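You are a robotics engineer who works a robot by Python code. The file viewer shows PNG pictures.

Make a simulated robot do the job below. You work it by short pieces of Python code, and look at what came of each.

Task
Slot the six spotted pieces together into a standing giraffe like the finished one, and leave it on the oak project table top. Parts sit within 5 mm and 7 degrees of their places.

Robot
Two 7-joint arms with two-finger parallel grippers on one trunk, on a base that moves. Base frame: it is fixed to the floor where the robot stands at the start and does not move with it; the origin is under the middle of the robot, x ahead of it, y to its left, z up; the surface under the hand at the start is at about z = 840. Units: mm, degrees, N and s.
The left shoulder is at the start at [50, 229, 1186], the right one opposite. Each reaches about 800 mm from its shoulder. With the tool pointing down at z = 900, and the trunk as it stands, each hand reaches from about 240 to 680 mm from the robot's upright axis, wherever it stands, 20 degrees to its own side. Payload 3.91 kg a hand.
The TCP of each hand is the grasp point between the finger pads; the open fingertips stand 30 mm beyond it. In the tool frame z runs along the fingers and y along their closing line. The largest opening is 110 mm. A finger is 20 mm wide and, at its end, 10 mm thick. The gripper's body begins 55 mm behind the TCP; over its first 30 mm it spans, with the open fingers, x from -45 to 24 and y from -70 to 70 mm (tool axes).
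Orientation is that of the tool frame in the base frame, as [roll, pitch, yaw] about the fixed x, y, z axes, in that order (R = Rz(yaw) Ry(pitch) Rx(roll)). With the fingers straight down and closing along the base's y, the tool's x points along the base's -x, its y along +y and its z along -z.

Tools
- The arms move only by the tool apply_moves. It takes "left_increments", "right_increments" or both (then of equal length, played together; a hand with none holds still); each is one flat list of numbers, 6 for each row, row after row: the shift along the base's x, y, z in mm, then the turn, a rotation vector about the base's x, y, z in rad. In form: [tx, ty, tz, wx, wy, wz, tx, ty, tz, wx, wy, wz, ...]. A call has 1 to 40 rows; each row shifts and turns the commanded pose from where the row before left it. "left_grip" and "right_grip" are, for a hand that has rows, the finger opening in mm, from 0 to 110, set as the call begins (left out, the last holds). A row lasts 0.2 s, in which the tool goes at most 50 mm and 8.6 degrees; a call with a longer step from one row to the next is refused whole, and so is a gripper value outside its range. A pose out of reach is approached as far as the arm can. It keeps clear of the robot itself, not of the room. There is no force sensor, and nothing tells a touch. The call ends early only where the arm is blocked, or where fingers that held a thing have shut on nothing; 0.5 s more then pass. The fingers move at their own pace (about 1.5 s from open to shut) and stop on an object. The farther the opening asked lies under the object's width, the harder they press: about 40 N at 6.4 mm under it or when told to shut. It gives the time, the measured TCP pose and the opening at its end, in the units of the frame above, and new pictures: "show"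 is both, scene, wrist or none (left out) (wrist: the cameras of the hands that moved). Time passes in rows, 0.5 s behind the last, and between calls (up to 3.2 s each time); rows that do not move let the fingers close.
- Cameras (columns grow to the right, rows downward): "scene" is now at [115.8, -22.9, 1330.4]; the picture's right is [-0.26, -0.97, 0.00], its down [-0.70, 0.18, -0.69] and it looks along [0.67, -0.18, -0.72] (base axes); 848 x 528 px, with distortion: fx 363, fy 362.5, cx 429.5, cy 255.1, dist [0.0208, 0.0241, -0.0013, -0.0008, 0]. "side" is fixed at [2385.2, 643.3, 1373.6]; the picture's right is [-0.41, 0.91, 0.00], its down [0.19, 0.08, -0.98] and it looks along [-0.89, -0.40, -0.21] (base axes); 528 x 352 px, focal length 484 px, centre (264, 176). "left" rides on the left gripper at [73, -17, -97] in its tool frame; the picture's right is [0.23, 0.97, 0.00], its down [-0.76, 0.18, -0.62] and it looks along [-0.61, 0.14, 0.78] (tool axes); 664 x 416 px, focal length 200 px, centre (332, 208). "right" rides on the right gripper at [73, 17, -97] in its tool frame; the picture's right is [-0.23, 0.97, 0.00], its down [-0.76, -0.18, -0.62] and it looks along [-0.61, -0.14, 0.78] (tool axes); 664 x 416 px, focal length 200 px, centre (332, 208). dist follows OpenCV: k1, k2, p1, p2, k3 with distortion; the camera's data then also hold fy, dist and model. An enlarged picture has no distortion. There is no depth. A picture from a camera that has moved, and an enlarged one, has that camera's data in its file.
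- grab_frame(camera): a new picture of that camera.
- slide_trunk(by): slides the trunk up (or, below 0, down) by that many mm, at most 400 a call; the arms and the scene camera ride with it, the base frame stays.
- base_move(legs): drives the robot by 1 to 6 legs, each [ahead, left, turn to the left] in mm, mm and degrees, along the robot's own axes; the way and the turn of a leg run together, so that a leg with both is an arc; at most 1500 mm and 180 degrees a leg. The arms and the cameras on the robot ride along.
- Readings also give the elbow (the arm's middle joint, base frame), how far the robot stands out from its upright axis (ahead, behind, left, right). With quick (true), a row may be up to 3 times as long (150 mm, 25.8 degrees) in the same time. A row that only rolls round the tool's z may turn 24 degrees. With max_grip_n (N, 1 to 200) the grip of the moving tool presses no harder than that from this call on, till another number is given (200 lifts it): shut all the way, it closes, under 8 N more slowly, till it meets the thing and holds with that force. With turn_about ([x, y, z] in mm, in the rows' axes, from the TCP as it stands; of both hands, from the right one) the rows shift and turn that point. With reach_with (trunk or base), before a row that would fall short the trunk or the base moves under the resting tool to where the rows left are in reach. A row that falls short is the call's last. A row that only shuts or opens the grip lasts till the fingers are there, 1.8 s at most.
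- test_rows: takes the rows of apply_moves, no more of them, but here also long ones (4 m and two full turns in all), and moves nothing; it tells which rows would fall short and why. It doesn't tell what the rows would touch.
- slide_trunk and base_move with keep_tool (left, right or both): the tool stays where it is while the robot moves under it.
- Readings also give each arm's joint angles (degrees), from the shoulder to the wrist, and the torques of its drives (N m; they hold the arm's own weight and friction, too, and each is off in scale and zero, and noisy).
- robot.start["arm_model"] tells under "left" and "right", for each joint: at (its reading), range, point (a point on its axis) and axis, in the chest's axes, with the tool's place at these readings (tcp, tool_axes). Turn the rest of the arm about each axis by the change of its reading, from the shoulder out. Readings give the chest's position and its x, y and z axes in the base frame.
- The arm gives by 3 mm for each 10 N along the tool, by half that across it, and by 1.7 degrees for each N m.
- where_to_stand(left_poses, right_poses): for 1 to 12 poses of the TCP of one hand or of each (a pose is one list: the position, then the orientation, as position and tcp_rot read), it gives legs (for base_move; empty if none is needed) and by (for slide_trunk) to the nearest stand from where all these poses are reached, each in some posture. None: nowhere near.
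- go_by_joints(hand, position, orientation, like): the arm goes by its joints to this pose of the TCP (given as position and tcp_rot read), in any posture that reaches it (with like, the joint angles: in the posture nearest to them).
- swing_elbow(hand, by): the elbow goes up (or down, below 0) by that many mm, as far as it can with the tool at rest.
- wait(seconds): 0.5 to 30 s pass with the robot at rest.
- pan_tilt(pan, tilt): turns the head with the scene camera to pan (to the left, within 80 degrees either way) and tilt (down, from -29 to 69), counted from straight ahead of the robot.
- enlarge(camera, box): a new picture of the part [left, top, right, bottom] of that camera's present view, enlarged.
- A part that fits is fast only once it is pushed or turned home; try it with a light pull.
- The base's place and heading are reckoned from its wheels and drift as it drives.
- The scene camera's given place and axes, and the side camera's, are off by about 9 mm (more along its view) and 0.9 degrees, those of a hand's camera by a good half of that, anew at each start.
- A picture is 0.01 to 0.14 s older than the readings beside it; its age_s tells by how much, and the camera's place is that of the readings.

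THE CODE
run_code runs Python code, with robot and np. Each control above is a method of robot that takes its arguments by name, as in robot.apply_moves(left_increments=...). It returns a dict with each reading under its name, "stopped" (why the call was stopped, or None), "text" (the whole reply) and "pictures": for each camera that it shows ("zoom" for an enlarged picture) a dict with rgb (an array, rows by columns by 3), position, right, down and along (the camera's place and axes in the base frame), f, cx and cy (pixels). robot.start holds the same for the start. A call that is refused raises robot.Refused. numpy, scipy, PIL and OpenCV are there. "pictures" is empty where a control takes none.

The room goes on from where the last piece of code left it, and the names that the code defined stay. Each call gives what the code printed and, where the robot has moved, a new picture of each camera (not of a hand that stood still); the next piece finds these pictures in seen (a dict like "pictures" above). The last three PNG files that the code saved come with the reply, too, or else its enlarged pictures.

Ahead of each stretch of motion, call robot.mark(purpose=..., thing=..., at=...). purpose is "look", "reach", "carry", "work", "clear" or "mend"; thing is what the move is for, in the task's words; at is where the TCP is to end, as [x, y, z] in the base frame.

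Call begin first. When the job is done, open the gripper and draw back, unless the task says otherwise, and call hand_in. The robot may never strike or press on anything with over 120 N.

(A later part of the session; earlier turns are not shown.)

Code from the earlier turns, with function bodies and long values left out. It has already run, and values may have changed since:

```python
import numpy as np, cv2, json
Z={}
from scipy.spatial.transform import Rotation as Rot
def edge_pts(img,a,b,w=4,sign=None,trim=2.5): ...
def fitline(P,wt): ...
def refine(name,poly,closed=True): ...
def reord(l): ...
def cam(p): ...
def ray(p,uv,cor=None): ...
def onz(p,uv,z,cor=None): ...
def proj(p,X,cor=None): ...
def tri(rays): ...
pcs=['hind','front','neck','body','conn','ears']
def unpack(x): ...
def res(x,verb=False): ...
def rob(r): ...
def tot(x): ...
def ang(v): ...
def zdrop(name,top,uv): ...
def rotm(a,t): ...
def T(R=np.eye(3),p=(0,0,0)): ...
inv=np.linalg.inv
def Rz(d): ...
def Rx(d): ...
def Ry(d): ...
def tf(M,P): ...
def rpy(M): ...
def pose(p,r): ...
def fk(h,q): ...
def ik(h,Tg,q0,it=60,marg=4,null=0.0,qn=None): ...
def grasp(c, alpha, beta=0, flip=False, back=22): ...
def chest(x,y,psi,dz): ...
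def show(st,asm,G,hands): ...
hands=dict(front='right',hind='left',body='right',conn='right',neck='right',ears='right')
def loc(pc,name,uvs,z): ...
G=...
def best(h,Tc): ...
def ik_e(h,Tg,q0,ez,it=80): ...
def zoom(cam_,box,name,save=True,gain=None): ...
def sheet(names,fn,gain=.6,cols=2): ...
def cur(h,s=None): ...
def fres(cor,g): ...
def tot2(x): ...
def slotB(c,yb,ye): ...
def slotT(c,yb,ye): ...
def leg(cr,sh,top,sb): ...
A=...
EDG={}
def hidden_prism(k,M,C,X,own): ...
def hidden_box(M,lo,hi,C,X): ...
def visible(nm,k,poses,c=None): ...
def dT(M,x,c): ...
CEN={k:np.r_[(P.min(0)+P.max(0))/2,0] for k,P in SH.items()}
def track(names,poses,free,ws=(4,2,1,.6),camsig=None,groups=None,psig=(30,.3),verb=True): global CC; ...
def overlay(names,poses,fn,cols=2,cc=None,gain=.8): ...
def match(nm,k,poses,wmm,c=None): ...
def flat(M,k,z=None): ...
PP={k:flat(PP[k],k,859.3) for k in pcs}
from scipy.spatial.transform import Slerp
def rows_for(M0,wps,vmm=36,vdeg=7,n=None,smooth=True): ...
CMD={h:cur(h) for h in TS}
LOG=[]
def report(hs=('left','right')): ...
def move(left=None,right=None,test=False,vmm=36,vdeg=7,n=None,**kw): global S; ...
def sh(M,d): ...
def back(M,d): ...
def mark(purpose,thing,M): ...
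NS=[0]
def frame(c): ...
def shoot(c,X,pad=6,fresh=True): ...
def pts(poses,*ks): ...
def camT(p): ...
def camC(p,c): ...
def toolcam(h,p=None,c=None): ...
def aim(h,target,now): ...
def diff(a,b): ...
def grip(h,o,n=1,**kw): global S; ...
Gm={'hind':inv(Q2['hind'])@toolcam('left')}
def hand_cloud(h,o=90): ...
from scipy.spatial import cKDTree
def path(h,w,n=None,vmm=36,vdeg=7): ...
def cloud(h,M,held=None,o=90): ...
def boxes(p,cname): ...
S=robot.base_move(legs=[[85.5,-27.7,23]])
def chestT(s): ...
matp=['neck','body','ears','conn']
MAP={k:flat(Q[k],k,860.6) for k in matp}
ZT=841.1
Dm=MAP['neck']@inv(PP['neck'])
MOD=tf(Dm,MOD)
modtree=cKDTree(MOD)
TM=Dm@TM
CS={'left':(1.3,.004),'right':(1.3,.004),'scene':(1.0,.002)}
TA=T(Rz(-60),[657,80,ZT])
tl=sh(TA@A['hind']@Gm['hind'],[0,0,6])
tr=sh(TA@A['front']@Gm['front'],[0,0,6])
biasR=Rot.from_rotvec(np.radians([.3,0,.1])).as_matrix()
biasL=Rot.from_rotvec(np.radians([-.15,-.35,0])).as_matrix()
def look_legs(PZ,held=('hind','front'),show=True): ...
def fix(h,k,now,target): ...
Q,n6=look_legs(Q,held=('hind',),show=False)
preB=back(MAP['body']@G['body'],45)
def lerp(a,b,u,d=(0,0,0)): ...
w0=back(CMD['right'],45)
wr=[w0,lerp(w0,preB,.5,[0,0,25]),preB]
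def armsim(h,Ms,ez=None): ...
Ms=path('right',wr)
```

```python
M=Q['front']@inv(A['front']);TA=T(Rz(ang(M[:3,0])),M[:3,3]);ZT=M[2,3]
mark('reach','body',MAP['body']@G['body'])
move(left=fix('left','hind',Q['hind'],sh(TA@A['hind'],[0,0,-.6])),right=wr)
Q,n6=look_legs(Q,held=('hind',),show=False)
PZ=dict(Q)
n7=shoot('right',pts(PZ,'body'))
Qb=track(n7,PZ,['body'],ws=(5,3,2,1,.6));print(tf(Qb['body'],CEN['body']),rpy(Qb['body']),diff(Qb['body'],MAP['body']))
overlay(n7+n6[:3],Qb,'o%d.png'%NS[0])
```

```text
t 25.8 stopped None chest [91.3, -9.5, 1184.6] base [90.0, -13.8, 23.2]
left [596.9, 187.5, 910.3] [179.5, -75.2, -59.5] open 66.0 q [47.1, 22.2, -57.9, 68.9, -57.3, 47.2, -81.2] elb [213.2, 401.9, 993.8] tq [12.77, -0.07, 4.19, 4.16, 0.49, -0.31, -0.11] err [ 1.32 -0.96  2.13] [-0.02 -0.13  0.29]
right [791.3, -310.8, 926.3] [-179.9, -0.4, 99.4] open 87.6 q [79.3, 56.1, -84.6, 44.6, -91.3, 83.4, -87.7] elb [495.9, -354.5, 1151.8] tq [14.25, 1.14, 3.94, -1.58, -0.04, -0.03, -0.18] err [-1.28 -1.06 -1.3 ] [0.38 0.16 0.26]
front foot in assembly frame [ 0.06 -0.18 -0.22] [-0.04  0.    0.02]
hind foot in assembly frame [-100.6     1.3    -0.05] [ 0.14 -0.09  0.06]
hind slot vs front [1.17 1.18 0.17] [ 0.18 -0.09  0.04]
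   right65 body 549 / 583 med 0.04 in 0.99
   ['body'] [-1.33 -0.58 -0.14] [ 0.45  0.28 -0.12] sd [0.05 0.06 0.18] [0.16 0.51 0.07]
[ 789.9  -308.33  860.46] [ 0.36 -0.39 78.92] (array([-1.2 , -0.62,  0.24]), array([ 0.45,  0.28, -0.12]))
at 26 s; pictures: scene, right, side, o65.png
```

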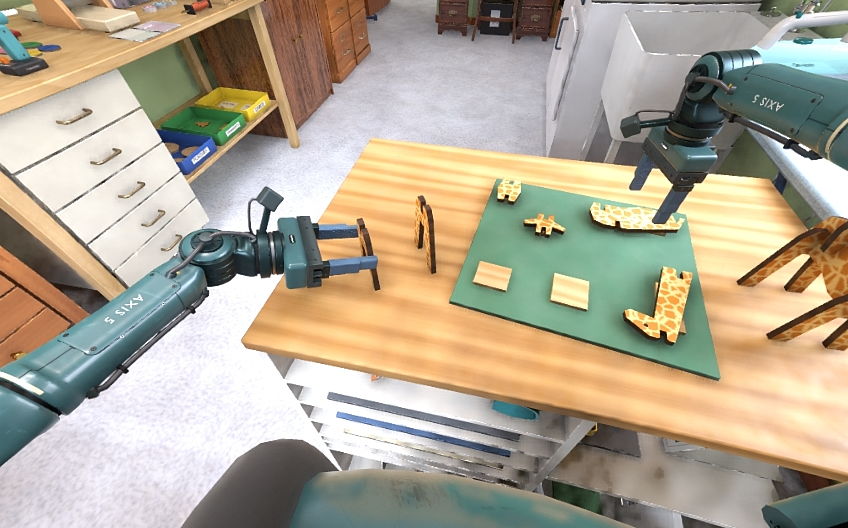

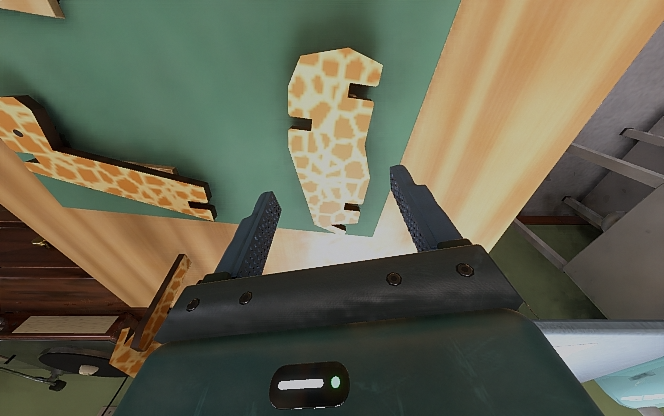

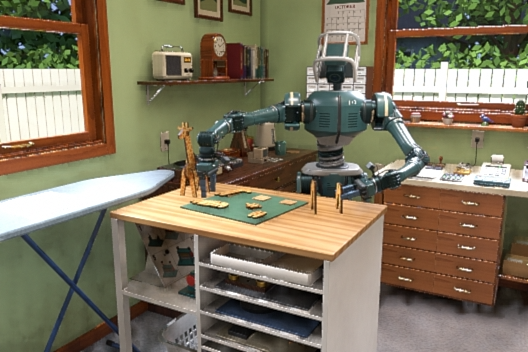

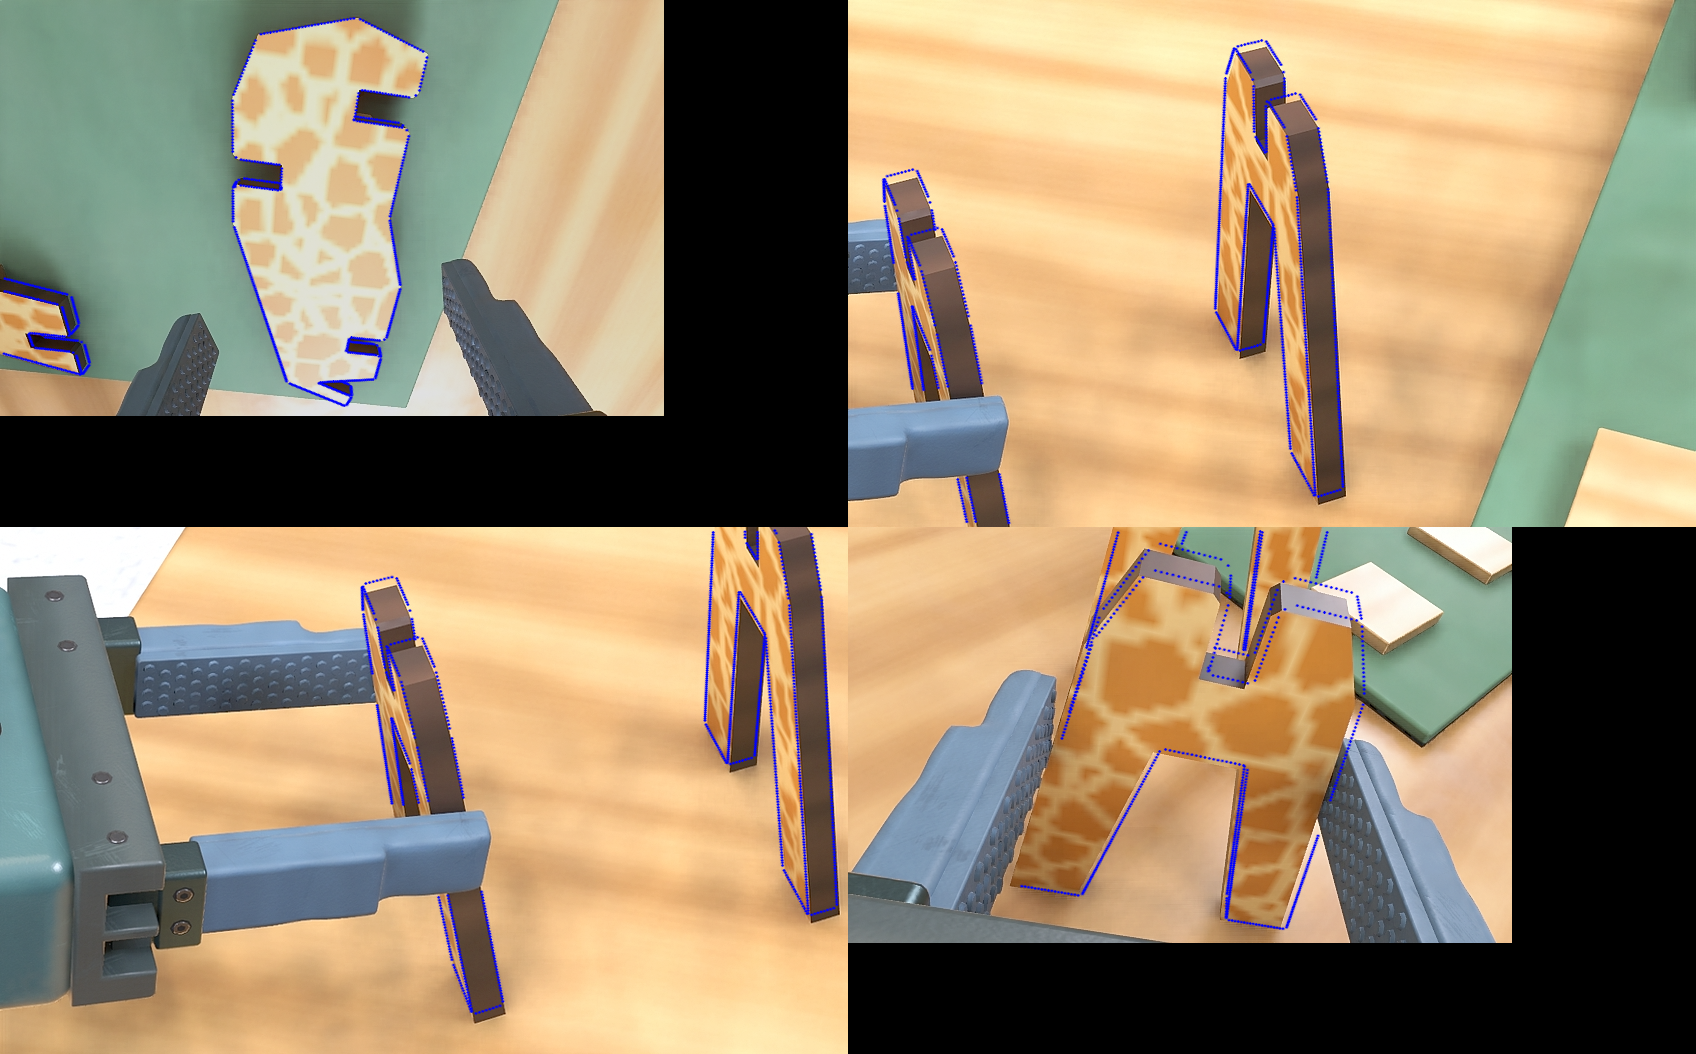

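```python
now=toolcam('right');tg=flat(Qb['body'],'body')@G['body'];c=aim('right',tg,now);print(diff(c,MAP['body']@G['body']))
move(left=sh(CMD['left'],TA[:3,:3]@[-1.1,-1.1,0]),right=c,vmm=20)
grip('right',0,max_grip_n=45)
Q,n6=look_legs(Q,held=('hind',),show=False)
n7=shoot('right',pts(Q,'body'))
Qb=track(n7,Q,['body'],ws=(5,3,2,1,.6));Gm['body']=inv(Qb['body'])@toolcam('right');print(diff(Gm['body'],G['body']))
overlay(n7,Qb,'o%d.png'%NS[0])
```

```text
(array([0.52, 1.43, 0.92]), array([-0.29, -0.17, -0.15]))
t 27.2 stopped None chest [91.2, -9.5, 1184.6] base [90.0, -13.8, 23.2]
left [594.0, 189.5, 910.9] [179.3, -75.4, -59.2] open 66.0 q [46.8, 22.6, -57.8, 69.4, -57.2, 47.1, -81.3] elb [209.9, 402.2, 993.1] tq [12.16, 0.14, 2.79, 3.6, 0.16, 0.1, -0.06] err [-0.08  0.64  2.73] [-0.22 -0.19  0.39]
right [792.7, -308.5, 879.8] [180.0, 0.1, 98.9] open 87.6 q [74.4, 52.9, -84.7, 39.9, -90.7, 78.3, -88.9] elb [500.6, -340.3, 1131.5] tq [13.84, 2.72, 3.63, -1.67, 0.03, -0.03, -0.17] err [-0.4  -0.2  -3.72] [ 0.19  0.15 -0.09]
t 28.3 stopped None chest [91.2, -9.5, 1184.6] base [90.0, -13.8, 23.2]
right [792.5, -308.7, 879.8] [179.9, 0.1, 98.9] open 61.8 q [74.4, 53.0, -84.7, 40.1, -90.7, 78.3, -88.9] elb [498.8, -340.8, 1131.4] tq [14.05, 2.9, 3.35, -1.55, 0.03, 0.18, -0.14] err [-0.6  -0.4  -3.72] [ 0.21  0.06 -0.09]
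front foot in assembly frame [ 0.74  0.62 -0.43] [-0.11  0.12 -0.07]
hind foot in assembly frame [-101.19    0.85   -0.29] [ 0.03 -0.17  0.02]
hind slot vs front [-0.45 -0.14 -0.08] [ 0.14 -0.3   0.09]
   right74 body 365 / 390 med 0.03 in 0.99
   ['body'] [ 0.13 -0.9   0.32] [0.36 0.06 0.32] sd [0.07 0.07 0.15] [0.17 0.45 0.09]
(array([ 0.6 ,  0.37, -1.2 ]), array([-0.12,  0.58, -0.7 ]))
at 28 s; pictures: scene, right, side, o74.png
```

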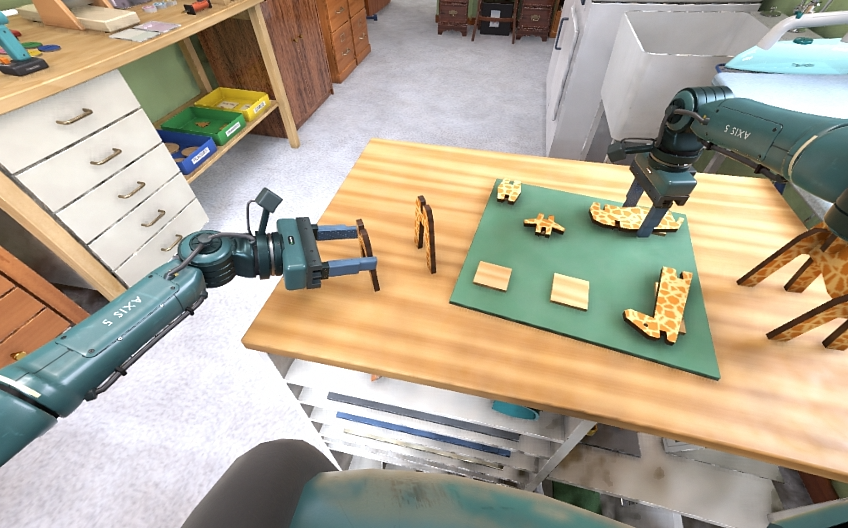

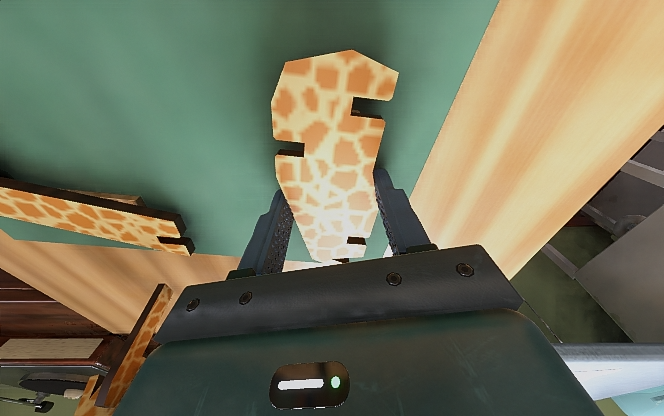

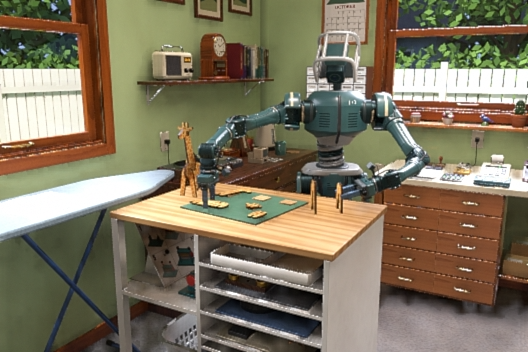

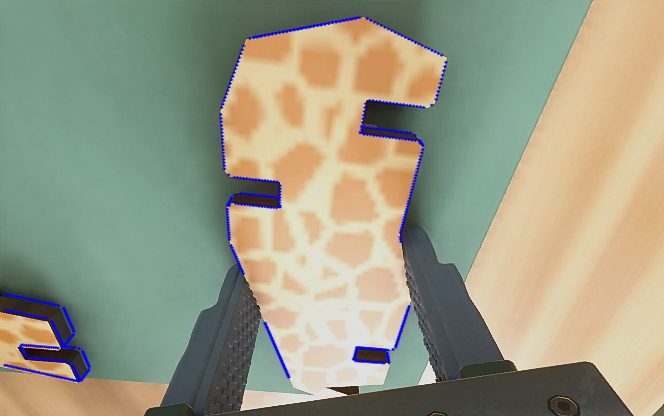

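```python
def jline(h,q0,q1,held=None,o=62,obst=None,n=12):
    C=chestT(S);tr=cKDTree(obst)
    for u in np.linspace(0,1,n):
        q=q0*(1-u)+q1*u;M,P,_=fk(h,q);M=C@M;P=tf(C,P);Y=cloud(h,M,held,o);seg=np.vstack([np.linspace(P[1],P[3],12),np.linspace(P[3],P[5],12)])
        print(round(u,2),M[:3,3].round(),'dir',M[:3,2].round(2),'elb',P[3].round(),'minz',round(Y[:,2].min()),'obst',round(tr.query(Y)[0].min()),round(tr.query(seg)[0].min()),'model',round(modtree.query(Y)[0].min()),round(modtree.query(seg)[0].min()))
obst=np.vstack([cloud('left',CMD['left'],'hind',66),tf(Q['front'],EDG['front'][::3,:3])])
C=chestT(S);hi=sh(TA@A['body']@Gm['body'],[0,0,115])
lift=sh(CMD['right'],[-15,20,130])
q0=armsim('right',path('right',lift))[-1][0]
q1,e=ik_e('right',inv(C)@hi,[70,35,-110,110,-25,-80,4],1130-C[2,3]);print(q0,q1,e)
jline('right',q0,q1,'body',62,obst)
```

```text
[ 88.85  59.72 -83.7   56.11 -93.79  94.02 -79.52] [  78.83   36.6  -102.4   120.71  -19.76  -79.67   -7.77] 1.2850120611668473e-06
0.0 [ 778. -288. 1014.] dir [ 0.   -0.01 -1.  ] elb [ 489. -368. 1183.] minz 983 obst 299 445 model 111 139
0.09 [ 802. -202. 1006.] dir [ 0.17  0.19 -0.97] elb [ 495. -359. 1180.] minz 967 obst 233 398 model 175 162
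0.18 [ 807. -113. 1009.] dir [ 0.27  0.41 -0.87] elb [ 500. -349. 1176.] minz 954 obst 171 350 model 208 182
0.27 [ 797.  -30. 1021.] dir [ 0.32  0.62 -0.72] elb [ 505. -339. 1172.] minz 951 obst 126 302 model 245 197
0.36 [ 775.   41. 1040.] dir [ 0.34  0.78 -0.53] elb [ 510. -329. 1167.] minz 958 obst 82 256 model 283 206
0.45 [ 747.   96. 1063.] dir [ 0.35  0.88 -0.33] elb [ 514. -318. 1162.] minz 974 obst 59 215 model 314 210
0.55 [ 719.  133. 1084.] dir [ 0.38  0.91 -0.14] elb [ 518. -308. 1157.] minz 996 obst 71 181 model 352 213
0.64 [ 694.  155. 1099.] dir [0.44 0.9  0.01] elb [ 521. -297. 1152.] minz 1018 obst 80 160 model 374 218
0.73 [ 672.  163. 1105.] dir [0.54 0.84 0.1 ] elb [ 523. -287. 1147.] minz 1018 obst 56 155 model 396 223
0.82 [ 653.  159. 1100.] dir [0.65 0.75 0.13] elb [ 526. -276. 1141.] minz 1003 obst 43 167 model 423 229
0.91 [ 632.  146. 1085.] dir [0.77 0.64 0.09] elb [ 527. -266. 1136.] minz 991 obst 38 192 model 434 236
1.0 [ 609.  123. 1064.] dir [ 0.86  0.51 -0.  ] elb [ 528. -255. 1130.] minz 983 obst 38 215 model 440 244
at 28 s; pictures: none, as the robot has not moved
```

```python
def goj(h,M,like):
    global S
    S=robot.go_by_joints(hand=h,position=[float(x) for x in M[:3,3]],orientation=[float(x) for x in rpy(M)],like=[float(x) for x in like]);LOG.append(S);CMD[h]=M.copy();report()
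    if S['stopped']:print(S['text'])
hi=sh(TA@T(p=[10,0,0])@A['body']@Gm['body'],[0,0,125]);lift=sh(CMD['right'],[-15,35,165])
q1,e=ik_e('right',inv(C)@hi,q1,1135-C[2,3]);print(q1)
mark('carry','body',TA@A['body']@Gm['body'])
move(right=[sh(CMD['right'],[0,0,30]),lift])
if S['right_opening']>55 and not S['stopped']:
    goj('right',hi,q1)
```

```text
[  79.6    38.86 -101.32  122.03  -18.68  -78.31   -8.64]
t 30.1 stopped None chest [91.1, -9.5, 1184.6] base [90.0, -13.8, 23.2]
right [781.8, -274.1, 1047.0] [-180.0, 0.1, 98.9] open 61.8 q [92.2, 57.3, -82.3, 54.7, -94.7, 98.5, -78.5] elb [493.3, -357.3, 1196.1] tq [14.05, -1.47, 4.57, -1.37, -0.02, 0.14, -0.18] err [ 3.7  -0.8  -1.52] [ 0.19  0.15 -0.09]
Traceback (most recent call last):
  File "code36", line 11, in <module>
    goj('right',hi,q1)
    ~~~^^^^^^^^^^^^^^^
  File "code36", line 4, in goj
    S=robot.go_by_joints(hand=h,position=[float(x) for x in M[:3,3]],orientation=[float(x) for x in rpy(M)],like=[float(x) for x in like]);LOG.append(S);CMD[h]=M.copy();report()
Refused: it found no way there; nothing moved
at 30 s; pictures: scene, right, side
```

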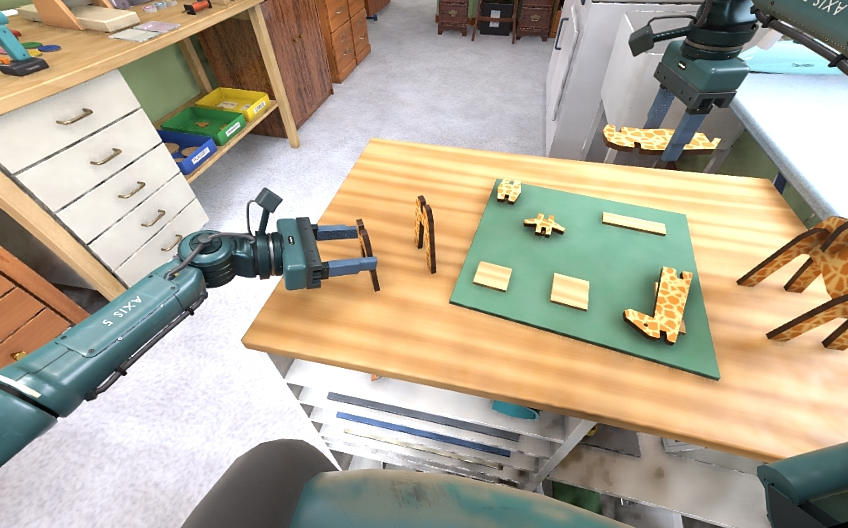

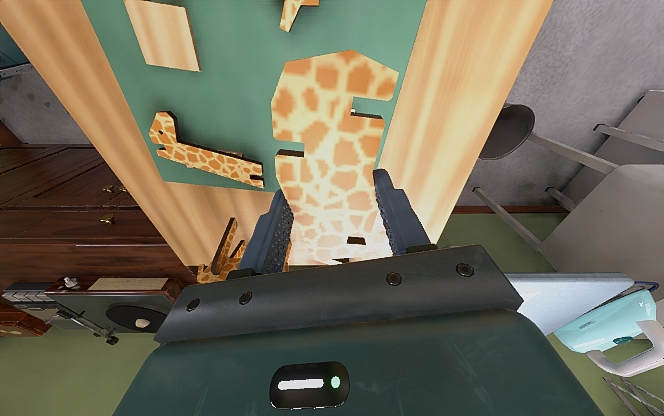

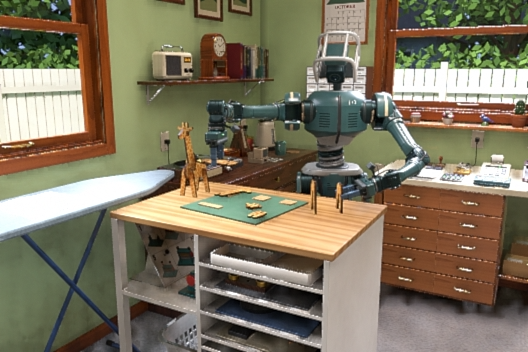

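```python
def jposes(h,qs,n):
    C=chestT(S);qs=np.array(qs,float);d=np.r_[0,np.cumsum(np.abs(np.diff(qs,axis=0)).max(1))]
    return [C@fk(h,[np.interp(u,d,qs[:,i]) for i in range(7)])[0] for u in np.linspace(0,d[-1],n)]
def orth(M):
    u,_,vt=np.linalg.svd(M[:3,:3]);return T(u@vt,M[:3,3])
q0=np.array(S['right_joint angles'])
jp=[orth(M) for M in jposes('right',[q0,q1],12)];print(diff(jp[0],cur('right')),diff(jp[-1],hi))
fin=TA@A['body']@Gm['body']
move(right=jp[1:-1]+[hi],test=True)
move(right=jp[1:-1]+[hi,fin],test=True)
move(right=[hi,fin],test=True)
jline('right',q0,q1,'body',62,obst)
for M in(hi,fin):print(robot.where_to_stand(right_poses=[list(M[:3,3])+list(rpy(M))])['text'])
```

```text
(array([-1.28,  1.11,  0.07]), array([-0.02, -0.01, -0.02])) (array([-0.09,  0.  ,  0.05]), array([ 0.  , -0.01, -0.  ]))
29 rows every row is in reach
32 rows every row is in reach
28 rows every row is in reach
0.0 [ 781. -273. 1047.] dir [ 0. -0. -1.] elb [ 495. -357. 1194.] minz 1017 obst 291 450 model 126 157
0.09 [ 804. -189. 1038.] dir [ 0.17  0.19 -0.97] elb [ 500. -349. 1190.] minz 999 obst 230 409 model 185 175
0.18 [ 809. -103. 1040.] dir [ 0.27  0.41 -0.87] elb [ 504. -341. 1186.] minz 985 obst 176 363 model 226 190
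0.27 [ 797.  -21. 1050.] dir [ 0.31  0.62 -0.72] elb [ 508. -333. 1181.] minz 981 obst 131 317 model 256 202
0.36 [ 774.   48. 1068.] dir [ 0.32  0.78 -0.53] elb [ 512. -325. 1176.] minz 986 obst 97 273 model 290 209
0.45 [ 745.  100. 1088.] dir [ 0.33  0.89 -0.33] elb [ 515. -317. 1171.] minz 1000 obst 76 233 model 317 211
0.55 [ 717.  136. 1108.] dir [ 0.35  0.93 -0.13] elb [ 518. -308. 1165.] minz 1019 obst 86 199 model 350 214
0.64 [ 692.  155. 1121.] dir [0.42 0.91 0.02] elb [ 521. -300. 1160.] minz 1040 obst 94 176 model 372 217
0.73 [ 672.  161. 1125.] dir [0.52 0.85 0.12] elb [ 523. -292. 1154.] minz 1036 obst 70 168 model 390 220
0.82 [ 654.  155. 1117.] dir [0.64 0.76 0.14] elb [ 524. -283. 1148.] minz 1018 obst 57 176 model 414 225
0.91 [ 636.  140. 1099.] dir [0.76 0.64 0.1 ] elb [ 526. -275. 1141.] minz 1004 obst 52 197 model 430 230
1.0 [ 614.  115. 1074.] dir [ 0.86  0.51 -0.  ] elb [ 527. -267. 1135.] minz 993 obst 51 226 model 429 236
legs: []
by: 0.0
legs: []
by: 0.0
at 30 s; pictures: scene, side
```

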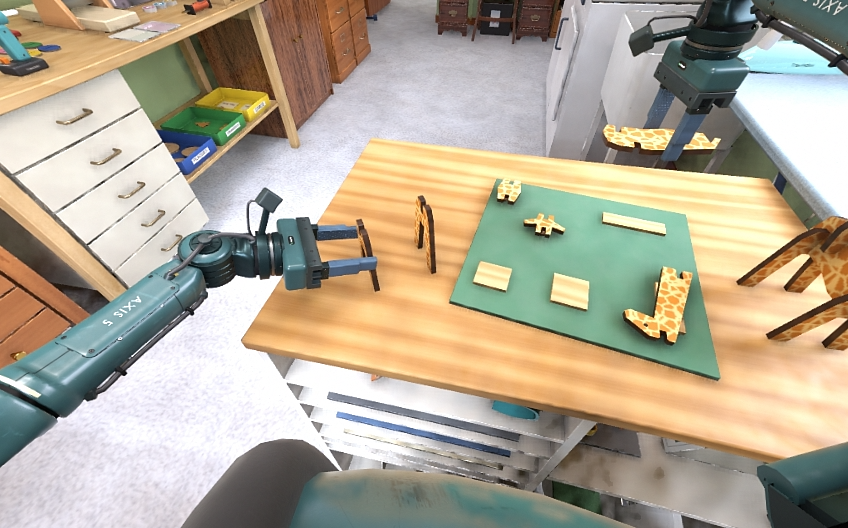

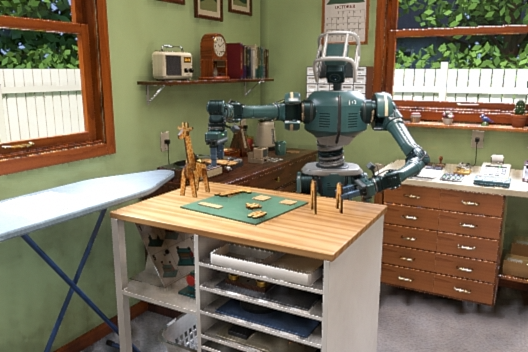

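```python
def sim(h,w,held,o,obst,every=2,sub=4,q=None,vmm=36,vdeg=7):
    Ms=path(h,w,vmm=vmm,vdeg=vdeg);q=np.array(S[h+'_joint angles'] if q is None else q,float);C=chestT(S);tr=cKDTree(obst)
    for i in range(1,len(Ms)):
        qp=q.copy()
        for u in np.linspace(0,1,sub+1)[1:]:q,e=ik(h,inv(C)@lerp(Ms[i-1],Ms[i],u),q)
        if i%every==0 or i==len(Ms)-1:
            M=Ms[i];P=tf(C,fk(h,q)[1]);Y=cloud(h,M,held,o);seg=np.vstack([np.linspace(P[1],P[3],12),np.linspace(P[3],P[5],12)])
            print(i,M[:3,3].round(),q.round(),'dq',round(np.abs(q-qp).max()),round(e,3),'elb',P[3].round(),'minz',round(Y[:,2].min()),'obst',round(tr.query(Y)[0].min()),round(tr.query(seg)[0].min()),'model',round(modtree.query(Y)[0].min()),round(modtree.query(seg)[0].min()))
    return q
pre=sh(fin,[0,0,52])
sim('right',jp[1:-1]+[hi,pre],'body',62,obst);print()
sim('right',[hi,pre],'body',62,obst)
```

```text
2 [ 789. -238. 1044.] [ 91.  57. -81.  58. -93.  93. -75.] dq 4 0.0 elb [ 497. -355. 1190.] minz 1010 obst 264 434 model 152 165
4 [ 804. -172. 1039.] [ 87.  55. -77.  63. -90.  82. -70.] dq 6 0.0 elb [ 501. -348. 1179.] minz 997 obst 217 401 model 196 176
6 [ 807. -102. 1041.] [ 83.  54. -74.  68. -87.  71. -65.] dq 6 0.001 elb [ 504. -340. 1167.] minz 986 obst 175 363 model 226 188
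8 [ 798.  -34. 1049.] [ 79.  52. -71.  73. -84.  59. -59.] dq 6 0.001 elb [ 507. -332. 1152.] minz 982 obst 139 325 model 249 198
10 [ 781.   26. 1063.] [ 75.  50. -68.  78. -82.  48. -52.] dq 6 0.001 elb [ 508. -324. 1137.] minz 984 obst 104 288 model 279 207
12 [ 759.   75. 1079.] [ 71.  48. -66.  83. -81.  36. -43.] dq 5 0.0 elb [ 509. -316. 1122.] minz 993 obst 81 253 model 302 214
14 [ 736.  112. 1095.] [ 69.  46. -65.  87. -83.  25. -32.] dq 7 0.001 elb [ 508. -309. 1109.] minz 1006 obst 77 222 model 325 220
16 [ 714.  137. 1109.] [ 68.  45. -68.  92. -95.  13.  -9.] dq 14 0.0 elb [ 508. -305. 1104.] minz 1021 obst 88 196 model 353 224
18 [ 695.  153. 1119.] [  53.   38.  -50.   97. -125.   16.   21.] dq 12 0.0 elb [ 491. -283. 1043.] minz 1037 obst 97 178 model 369 216
20 [ 679.  159. 1123.] [  39.   27.  -34.  102. -142.   23.   33.] dq 7 0.0 elb [ 455. -244.  978.] minz 1041 obst 78 169 model 382 243
22 [ 664.  158. 1121.] [  30.   14.  -23.  107. -155.   29.   41.] dq 6 0.0 elb [ 407. -199.  931.] minz 1026 obst 62 170 model 400 298
24 [ 649.  150. 1112.] [  19.   -6.  -11.  112. -160.   36.   33.] dq 14 0.001 elb [ 323. -118.  901.] minz 1012 obst 55 182 model 422 407
26 [ 632.  135. 1095.] [  11.  -19.   -4.  117. -160.   40.   30.] dq 6 0.083 elb [257. -76. 901.] minz 1001 obst 52 197 model 430 458
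28 [ 615.  119. 1065.] [   3.  -19.   -5.  122. -160.   40.   40.] dq 4 0.217 elb [218. -92. 893.] minz 984 obst 45 213 model 433 459
30 [ 610.  122. 1014.] [  -3.  -19.   -3.  117. -160.   30.   31.] dq 5 0.142 elb [ 194. -104.  891.] minz 933 obst 26 197 model 429 454
31 [ 609.  123. 1001.] [  -3.  -19.   -3.  115. -160.   27.   30.] dq 3 0.144 elb [ 189. -105.  891.] minz 920 obst 13 195 model 428 454

2 [ 770. -255. 1050.] [ 91.  59. -80.  59. -91.  98. -71.] dq 5 0.0 elb [ 491. -365. 1192.] minz 1018 obst 273 449 model 139 156
4 [ 756. -220. 1052.] [ 88.  62. -77.  64. -82.  94. -58.] dq 7 0.001 elb [ 482. -378. 1184.] minz 1006 obst 247 445 model 161 154
6 [ 741. -185. 1054.] [ 85.  65. -74.  72. -75.  87. -44.] dq 7 0.001 elb [ 471. -393. 1177.] minz 997 obst 226 432 model 171 153
8 [ 726. -149. 1057.] [ 81.  69. -72.  81. -69.  76. -32.] dq 6 0.001 elb [ 457. -409. 1170.] minz 991 obst 200 413 model 154 156
10 [ 711. -114. 1059.] [ 77.  72. -72.  91. -66.  62. -19.] dq 7 0.001 elb [ 443. -423. 1166.] minz 988 obst 167 388 model 144 167
12 [ 696.  -79. 1061.] [ 74.  75. -72. 100. -66.  45.  -6.] dq 8 0.001 elb [ 433. -432. 1163.] minz 988 obst 137 359 model 161 184
14 [ 681.  -43. 1064.] [ 72.  76. -75. 109. -77.  29.  15.] dq 12 0.0 elb [ 430. -435. 1160.] minz 993 obst 101 325 model 202 206
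16 [ 666.   -8. 1066.] [  68.   73.  -76.  117. -120.   19.   65.] dq 30 0.0 elb [ 436. -427. 1149.] minz 1001 obst 62 291 model 236 222
18 [ 651.   28. 1068.] [  48.   64.  -56.  123. -160.   30.  104.] dq 16 0.001 elb [ 444. -403. 1092.] minz 1002 obst 48 259 model 289 181
20 [ 636.   63. 1071.] [  13.   10.   -9.  125. -160.   53.   56.] dq 36 0.015 elb [ 330. -212.  891.] minz 995 obst 62 236 model 357 331
22 [ 621.   98. 1072.] [   6.  -19.   -3.  125. -160.   47.   38.] dq 7 0.189 elb [235. -86. 896.] minz 992 obst 65 225 model 403 453
24 [ 611.  119. 1038.] [  -0.  -19.   -4.  120. -160.   34.   35.] dq 5 0.157 elb [203. -99. 892.] minz 958 obst 41 204 model 431 455
26 [ 609.  123. 1001.] [  -3.  -19.   -3.  115. -160.   27.   30.] dq 3 0.144 elb [ 189. -105.  891.] minz 920 obst 13 195 model 428 454
at 30 s; pictures: none, as the robot has not moved
```

```python
def minnorm_path(h,q0,qs,stop,step=2.0):
    q=np.array(q0,float);out=[q.copy()]
    for qt in qs:
        qt=np.array(qt,float);sgn=np.sign(qt[5]-q[5])
        for it in range(300):
            if (qt[5]-q[5])*sgn<1.5 or stop(q):break
            d=qt-q;d*=step/np.abs(d).max();M,P,ax=fk(h,q);J=np.r_[np.cross(ax,M[:3,3]-P).T/300,ax.T];nv=np.linalg.svd(J)[2][-1]
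            dd=d-nv*(nv@d);q=q+dd;out.append(q.copy())
    return out
qs=minnorm_path('right',q0,[[80,55,-100,140,-35,-80,10]],lambda q:q[5]<-30)
for q in qs[::6]+[qs[-1]]:print(q.round(),(C@fk('right',q)[0])[:3,3].round())
wp=[orth(C@fk('right',q)[0]) for q in qs[4::4]]
sim('right',wp+[hi,pre],'body',62,obst);move(right=wp+[hi,pre],test=True)
```

```text
[ 92.  57. -82.  55. -95.  98. -78.] [ 781. -273. 1047.]
[ 89.  57. -80.  60. -93.  88. -73.] [ 799. -220. 1041.]
[ 86.  57. -77.  66. -91.  77. -67.] [ 809. -163. 1042.]
[ 83.  56. -74.  72. -89.  67. -61.] [ 808. -105. 1049.]
[ 80.  55. -71.  77. -87.  57. -55.] [ 798.  -51. 1062.]
[ 77.  55. -69.  83. -85.  47. -49.] [ 780.   -1. 1080.]
[ 73.  54. -66.  88. -83.  37. -43.] [ 755.   42. 1101.]
[ 70.  53. -64.  93. -81.  28. -37.] [ 726.   76. 1124.]
[ 67.  52. -62.  99. -80.  19. -31.] [ 695.  101. 1148.]
[ 65.  51. -62. 103. -78.  10. -24.] [ 664.  119. 1171.]
[ 65.  51. -64. 108. -77.  -1. -16.] [ 633.  128. 1192.]
[ 66.  51. -67. 113. -68. -12. -15.] [ 609.  130. 1207.]
[ 64.  51. -68. 118. -60. -21. -15.] [ 592.  126. 1215.]
[ 62.  50. -68. 122. -53. -30. -15.] [ 582.  119. 1215.]
[ 62.  50. -68. 123. -52. -31. -15.] [ 580.  118. 1215.]
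2 [ 792. -239. 1043.] [ 90.  57. -81.  58. -94.  92. -75.] dq 5 0.0 elb [ 496. -356. 1190.] minz 1009 obst 266 433 model 153 165
4 [ 807. -172. 1042.] [ 87.  57. -77.  66. -91.  79. -68.] dq 7 0.001 elb [ 496. -355. 1179.] minz 999 obst 220 400 model 198 175
6 [ 807. -102. 1051.] [ 83.  56. -74.  72. -89.  66. -60.] dq 6 0.001 elb [ 497. -353. 1167.] minz 994 obst 181 364 model 221 185
8 [ 793.  -38. 1067.] [ 79.  56. -71.  79. -86.  54. -54.] dq 6 0.001 elb [ 498. -351. 1155.] minz 998 obst 146 331 model 243 194
10 [ 770.   17. 1088.] [ 75.  55. -68.  85. -84.  43. -47.] dq 6 0.001 elb [ 498. -347. 1143.] minz 1009 obst 117 301 model 265 201
12 [ 740.   60. 1113.] [ 72.  54. -65.  91. -82.  32. -40.] dq 5 0.0 elb [ 497. -344. 1130.] minz 1027 obst 96 276 model 281 206
14 [ 706.   92. 1139.] [ 68.  53. -63.  97. -80.  22. -33.] dq 5 0.0 elb [ 496. -341. 1118.] minz 1051 obst 97 256 model 302 211
16 [ 672.  114. 1165.] [ 65.  51. -62. 102. -78.  12. -26.] dq 5 0.0 elb [ 495. -337. 1107.] minz 1079 obst 122 241 model 328 211
18 [ 639.  126. 1188.] [ 64.  51. -62. 107. -76.   2. -19.] dq 5 0.0 elb [ 495. -334. 1100.] minz 1103 obst 123 232 model 341 207
20 [ 612.  129. 1205.] [ 64.  51. -66. 113. -69. -10. -16.] dq 6 0.001 elb [ 495. -335. 1101.] minz 1084 obst 125 229 model 351 208
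22 [ 592.  125. 1214.] [ 63.  50. -67. 118. -59. -21. -16.] dq 5 0.0 elb [ 493. -334. 1095.] minz 1070 obst 142 232 model 364 205
24 [ 589.  121. 1196.] [ 61.  50. -70. 122. -47. -33. -21.] dq 10 0.0 elb [ 492. -330. 1088.] minz 1052 obst 135 233 model 383 203
26 [ 597.  119. 1155.] [ 59.  47. -73. 124. -37. -47. -27.] dq 7 0.001 elb [ 493. -318. 1075.] minz 1035 obst 102 231 model 404 204
28 [ 606.  117. 1114.] [ 56.  43. -74. 124. -30. -60. -29.] dq 6 0.0 elb [ 492. -299. 1056.] minz 1013 obst 71 230 model 417 209
30 [ 612.  116. 1068.] [ 53.  37. -73. 122. -25. -71. -28.] dq 5 0.0 elb [ 488. -277. 1035.] minz 987 obst 47 222 model 432 219
32 [ 610.  122. 1014.] [ 48.  36. -77. 116. -34. -68. -22.] dq 4 0.0 elb [ 475. -274. 1012.] minz 933 obst 26 193 model 429 217
33 [ 609.  123. 1001.] [ 47.  35. -78. 114. -37. -67. -21.] dq 2 0.0 elb [ 471. -273. 1007.] minz 920 obst 13 187 model 428 218
33 rows every row is in reach
at 30 s; pictures: scene, side
```

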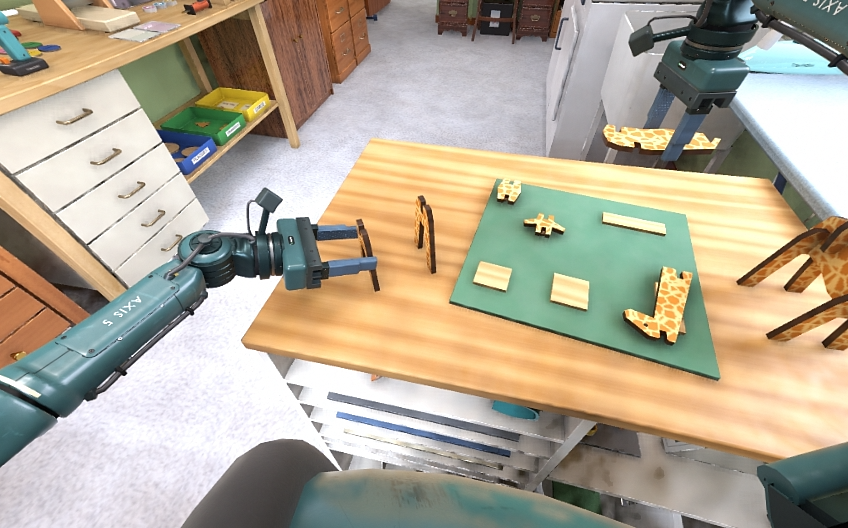

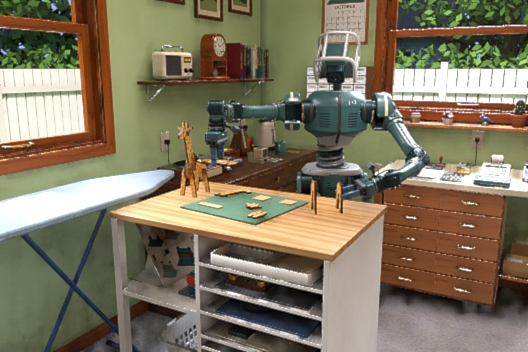

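```python
from scipy.optimize import minimize
tr=cKDTree(obst);HC=np.vstack([hand_cloud('right',62),tf(inv(Gm['body']),EDG['body'][::8,:3])])[::3]
def plen(Ms): return sum(np.hypot(np.linalg.norm(b[:3,3]-a[:3,3])/36,np.degrees(Rot.from_matrix(b[:3,:3]@a[:3,:3].T).magnitude())/10) for a,b in zip(Ms,Ms[1:]))
hi=sh(TA@T(p=[4,-25,0])@A['body']@Gm['body'],[0,0,100])
def build(x):
    qs=minnorm_path('right',q0,[np.r_[x[:5],-80,x[5]]],lambda q:q[5]<-25,step=5)
    return qs,[orth(C@fk('right',q)[0]) for q in qs[2::2]]
def cost(x):
    qs,wp=build(x);Ms=[CMD['right']]+wp+[lerp(wp[-1],hi,u) for u in(.33,.66,1)]
    cl=np.array([tr.query(tf(M,HC))[0].min() for M in Ms[5:-1]]);mz=min(tf(M,HC)[:,2].min() for M in Ms)
    return plen(Ms)+.3*np.maximum(0,50-cl).sum()+.1*max(0,940-mz)+(qs[-1][5]>-24)*100+.5*max(0,qs[-1][3]-128)
r=minimize(cost,[75,65,-130,150,-30,30],method='Nelder-Mead',options=dict(maxfev=400,initial_simplex=np.r_[[[75,65,-130,150,-30,30]],np.array([75,65,-130,150,-30,30])+15*np.eye(6)]))
print(r.x,r.fun);qs,wp=build(r.x)
sim('right',wp+[hi,pre],'body',62,obst);move(right=wp+[hi,pre],test=True)
```

```text
[  82.54   88.27 -131.42  150.35  -29.89   20.29] 22.42421840618507
2 [ 790. -248. 1036.] [ 90.  59. -81.  60. -94.  91. -73.] dq 6 0.0 elb [ 491. -364. 1187.] minz 1002 obst 272 435 model 144 157
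4 [ 799. -200. 1022.] [ 84.  61. -78.  69. -91.  76. -64.] dq 7 0.001 elb [ 483. -377. 1172.] minz 978 obst 236 403 model 174 158
6 [ 793. -148. 1015.] [ 79.  64. -75.  78. -88.  62. -55.] dq 7 0.001 elb [ 474. -388. 1160.] minz 957 obst 198 370 model 177 163
8 [ 775. -102. 1015.] [ 73.  66. -73.  86. -85.  48. -46.] dq 7 0.001 elb [ 465. -398. 1149.] minz 943 obst 163 339 model 180 172
10 [ 749.  -64. 1019.] [ 69.  68. -72.  93. -81.  36. -38.] dq 6 0.0 elb [ 455. -407. 1141.] minz 937 obst 122 314 model 181 184
12 [ 720.  -37. 1026.] [ 64.  70. -71. 100. -77.  24. -31.] dq 6 0.0 elb [ 446. -415. 1135.] minz 938 obst 88 294 model 196 197
14 [ 691.  -18. 1034.] [ 60.  71. -72. 107. -74.  13. -23.] dq 6 0.0 elb [ 438. -423. 1132.] minz 946 obst 66 281 model 219 205
16 [ 665.   -9. 1042.] [ 57.  73. -73. 113. -70.   2. -16.] dq 5 0.0 elb [ 430. -430. 1131.] minz 959 obst 50 275 model 226 205
18 [ 643.   -9. 1047.] [ 55.  75. -75. 118. -64.  -9. -12.] dq 6 0.0 elb [ 421. -437. 1132.] minz 973 obst 49 277 model 237 207
20 [ 627.  -11. 1047.] [ 54.  76. -77. 124. -53. -20. -12.] dq 6 0.001 elb [ 417. -440. 1132.] minz 969 obst 56 279 model 252 209
22 [ 613.   27. 1048.] [ 55.  66. -81. 128. -36. -40. -23.] dq 11 0.0 elb [ 447. -405. 1104.] minz 965 obst 49 253 model 302 187
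24 [ 599.   73. 1048.] [ 54.  51. -80. 128. -31. -61. -25.] dq 10 0.001 elb [ 476. -342. 1063.] minz 964 obst 44 237 model 376 184
26 [ 597.  111. 1031.] [ 51.  38. -79. 121. -32. -72. -23.] dq 5 0.0 elb [ 482. -283. 1026.] minz 950 obst 42 213 model 422 213
28 [ 609.  123. 1001.] [ 49.  36. -80. 114. -36. -69. -19.] dq 3 0.0 elb [ 478. -272. 1016.] minz 920 obst 13 187 model 428 219
28 rows every row is in reach
at 30 s; pictures: scene, side
```

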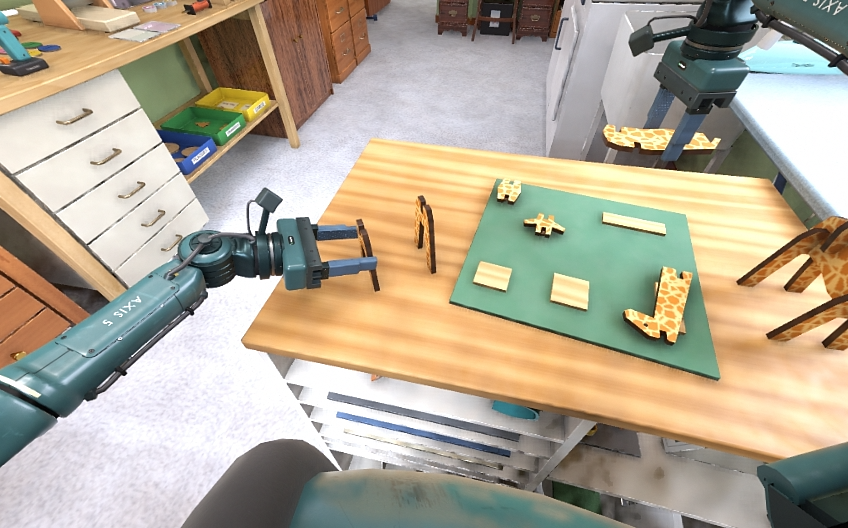

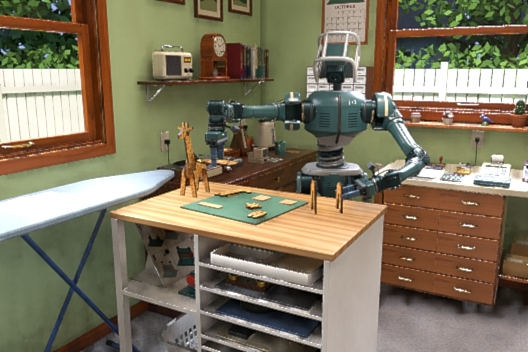

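```python
mark('carry','body',fin)
move(right=wp)
if S['right_joint angles'][5]<-12 and not S['stopped'] and np.linalg.norm(cur('right')[:3,3]-CMD['right'][:3,3])<7:
    move(right=[hi,sh(TA@T(p=[0,-3,0])@A['body']@Gm['body'],[0,0,75]),pre],vmm=30)
    def look_body(Q,show=True,free=('front','hind','body'),ws=(4,2,1,.6)):
        PZ=dict(Q);PZ['body']=toolcam('right')@inv(Gm['body'])
        n=shoot('right',np.vstack([pts(PZ,'body'),pts(PZ,'front')]))+shoot('right',tf(TA,[[-25,-25,80],[25,25,150],[25,-25,150],[-25,25,80]]))+shoot('left',pts(PZ,'body'))+shoot('left',pts(PZ,'hind','front'))+shoot('scene',pts(PZ,'body','front','hind'))+shoot('right',pts(PZ,'hind'))+shoot('left',pts(PZ,'conn','ears'))+shoot('scene',pts(PZ,'conn','ears'))
        Q=track(n,PZ,list(free),ws=ws,camsig=CS,groups=pcs,verb=False)
        for k in('front','hind','body'):
            M=inv(TA)@Q[k]@inv(A[k]);print(k,'in assembly frame',tf(M,A[k][:3,3])-A[k][:3,3],rpy(M))
        for k,p in(('front',[0,0,100]),('hind',[-102,0,86])):
            M=inv(Q[k]@inv(A[k]))@Q['body']@inv(A['body']);print('body vs',k,tf(M,p)-p,rpy(M))
        g=inv(Q['body'])@toolcam('right',Z[n[0]],CC[n[0]]);print('slip',diff(g,Gm['body']))
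        if show:overlay(n[:6],Q,'o%d.png'%NS[0],cc=CC)
        return Q,n
    Q,n8=look_body(Q,ws=(6,4,2,1,.6))
```

```text
t 34.8 stopped None chest [91.1, -9.5, 1185.2] base [90.0, -13.8, 23.2]
right [627.0, -17.7, 1043.3] [-93.3, -47.5, -31.5] open 61.8 q [47.0, 76.2, -70.9, 123.4, -56.5, -18.7, -10.1] elb [412.9, -442.6, 1126.9] tq [9.52, 5.02, 5.62, 0.29, -0.15, -0.89, -0.18] err [ 0.24  0.38 -3.79] [-0.14  0.    0.05]
t 37.1 stopped None chest [91.1, -9.5, 1184.8] base [90.0, -13.8, 23.2]
right [609.0, 124.8, 997.3] [-90.1, -19.4, -59.3] open 61.8 q [45.2, 34.5, -76.1, 113.8, -37.3, -66.6, -21.7] elb [469.6, -271.1, 1000.4] tq [11.74, -0.28, 4.93, 1.33, -0.73, 0.18, -0.22] err [ 0.16  1.47 -3.68] [ 0.01 -0.01  0.01]
front in assembly frame [ 0.39 -0.3   0.05] [-0.03 -0.31 -0.12]
hind in assembly frame [ 0.02 -0.41 -0.48] [ 0.12 -0.37  0.01]
body in assembly frame [-0.89 -0.39 51.25] [-1.29 -0.53 -0.54]
body vs front [-0.44 -0.27 51.21] [-1.26 -0.22 -0.42]
body vs hind [ 0.14  0.87 50.79] [-1.41 -0.16 -0.55]
slip (array([ 0.07, -0.48,  0.08]), array([ 1.33,  0.67, -0.28]))
at 37 s; pictures: scene, right, side, o82.png
```

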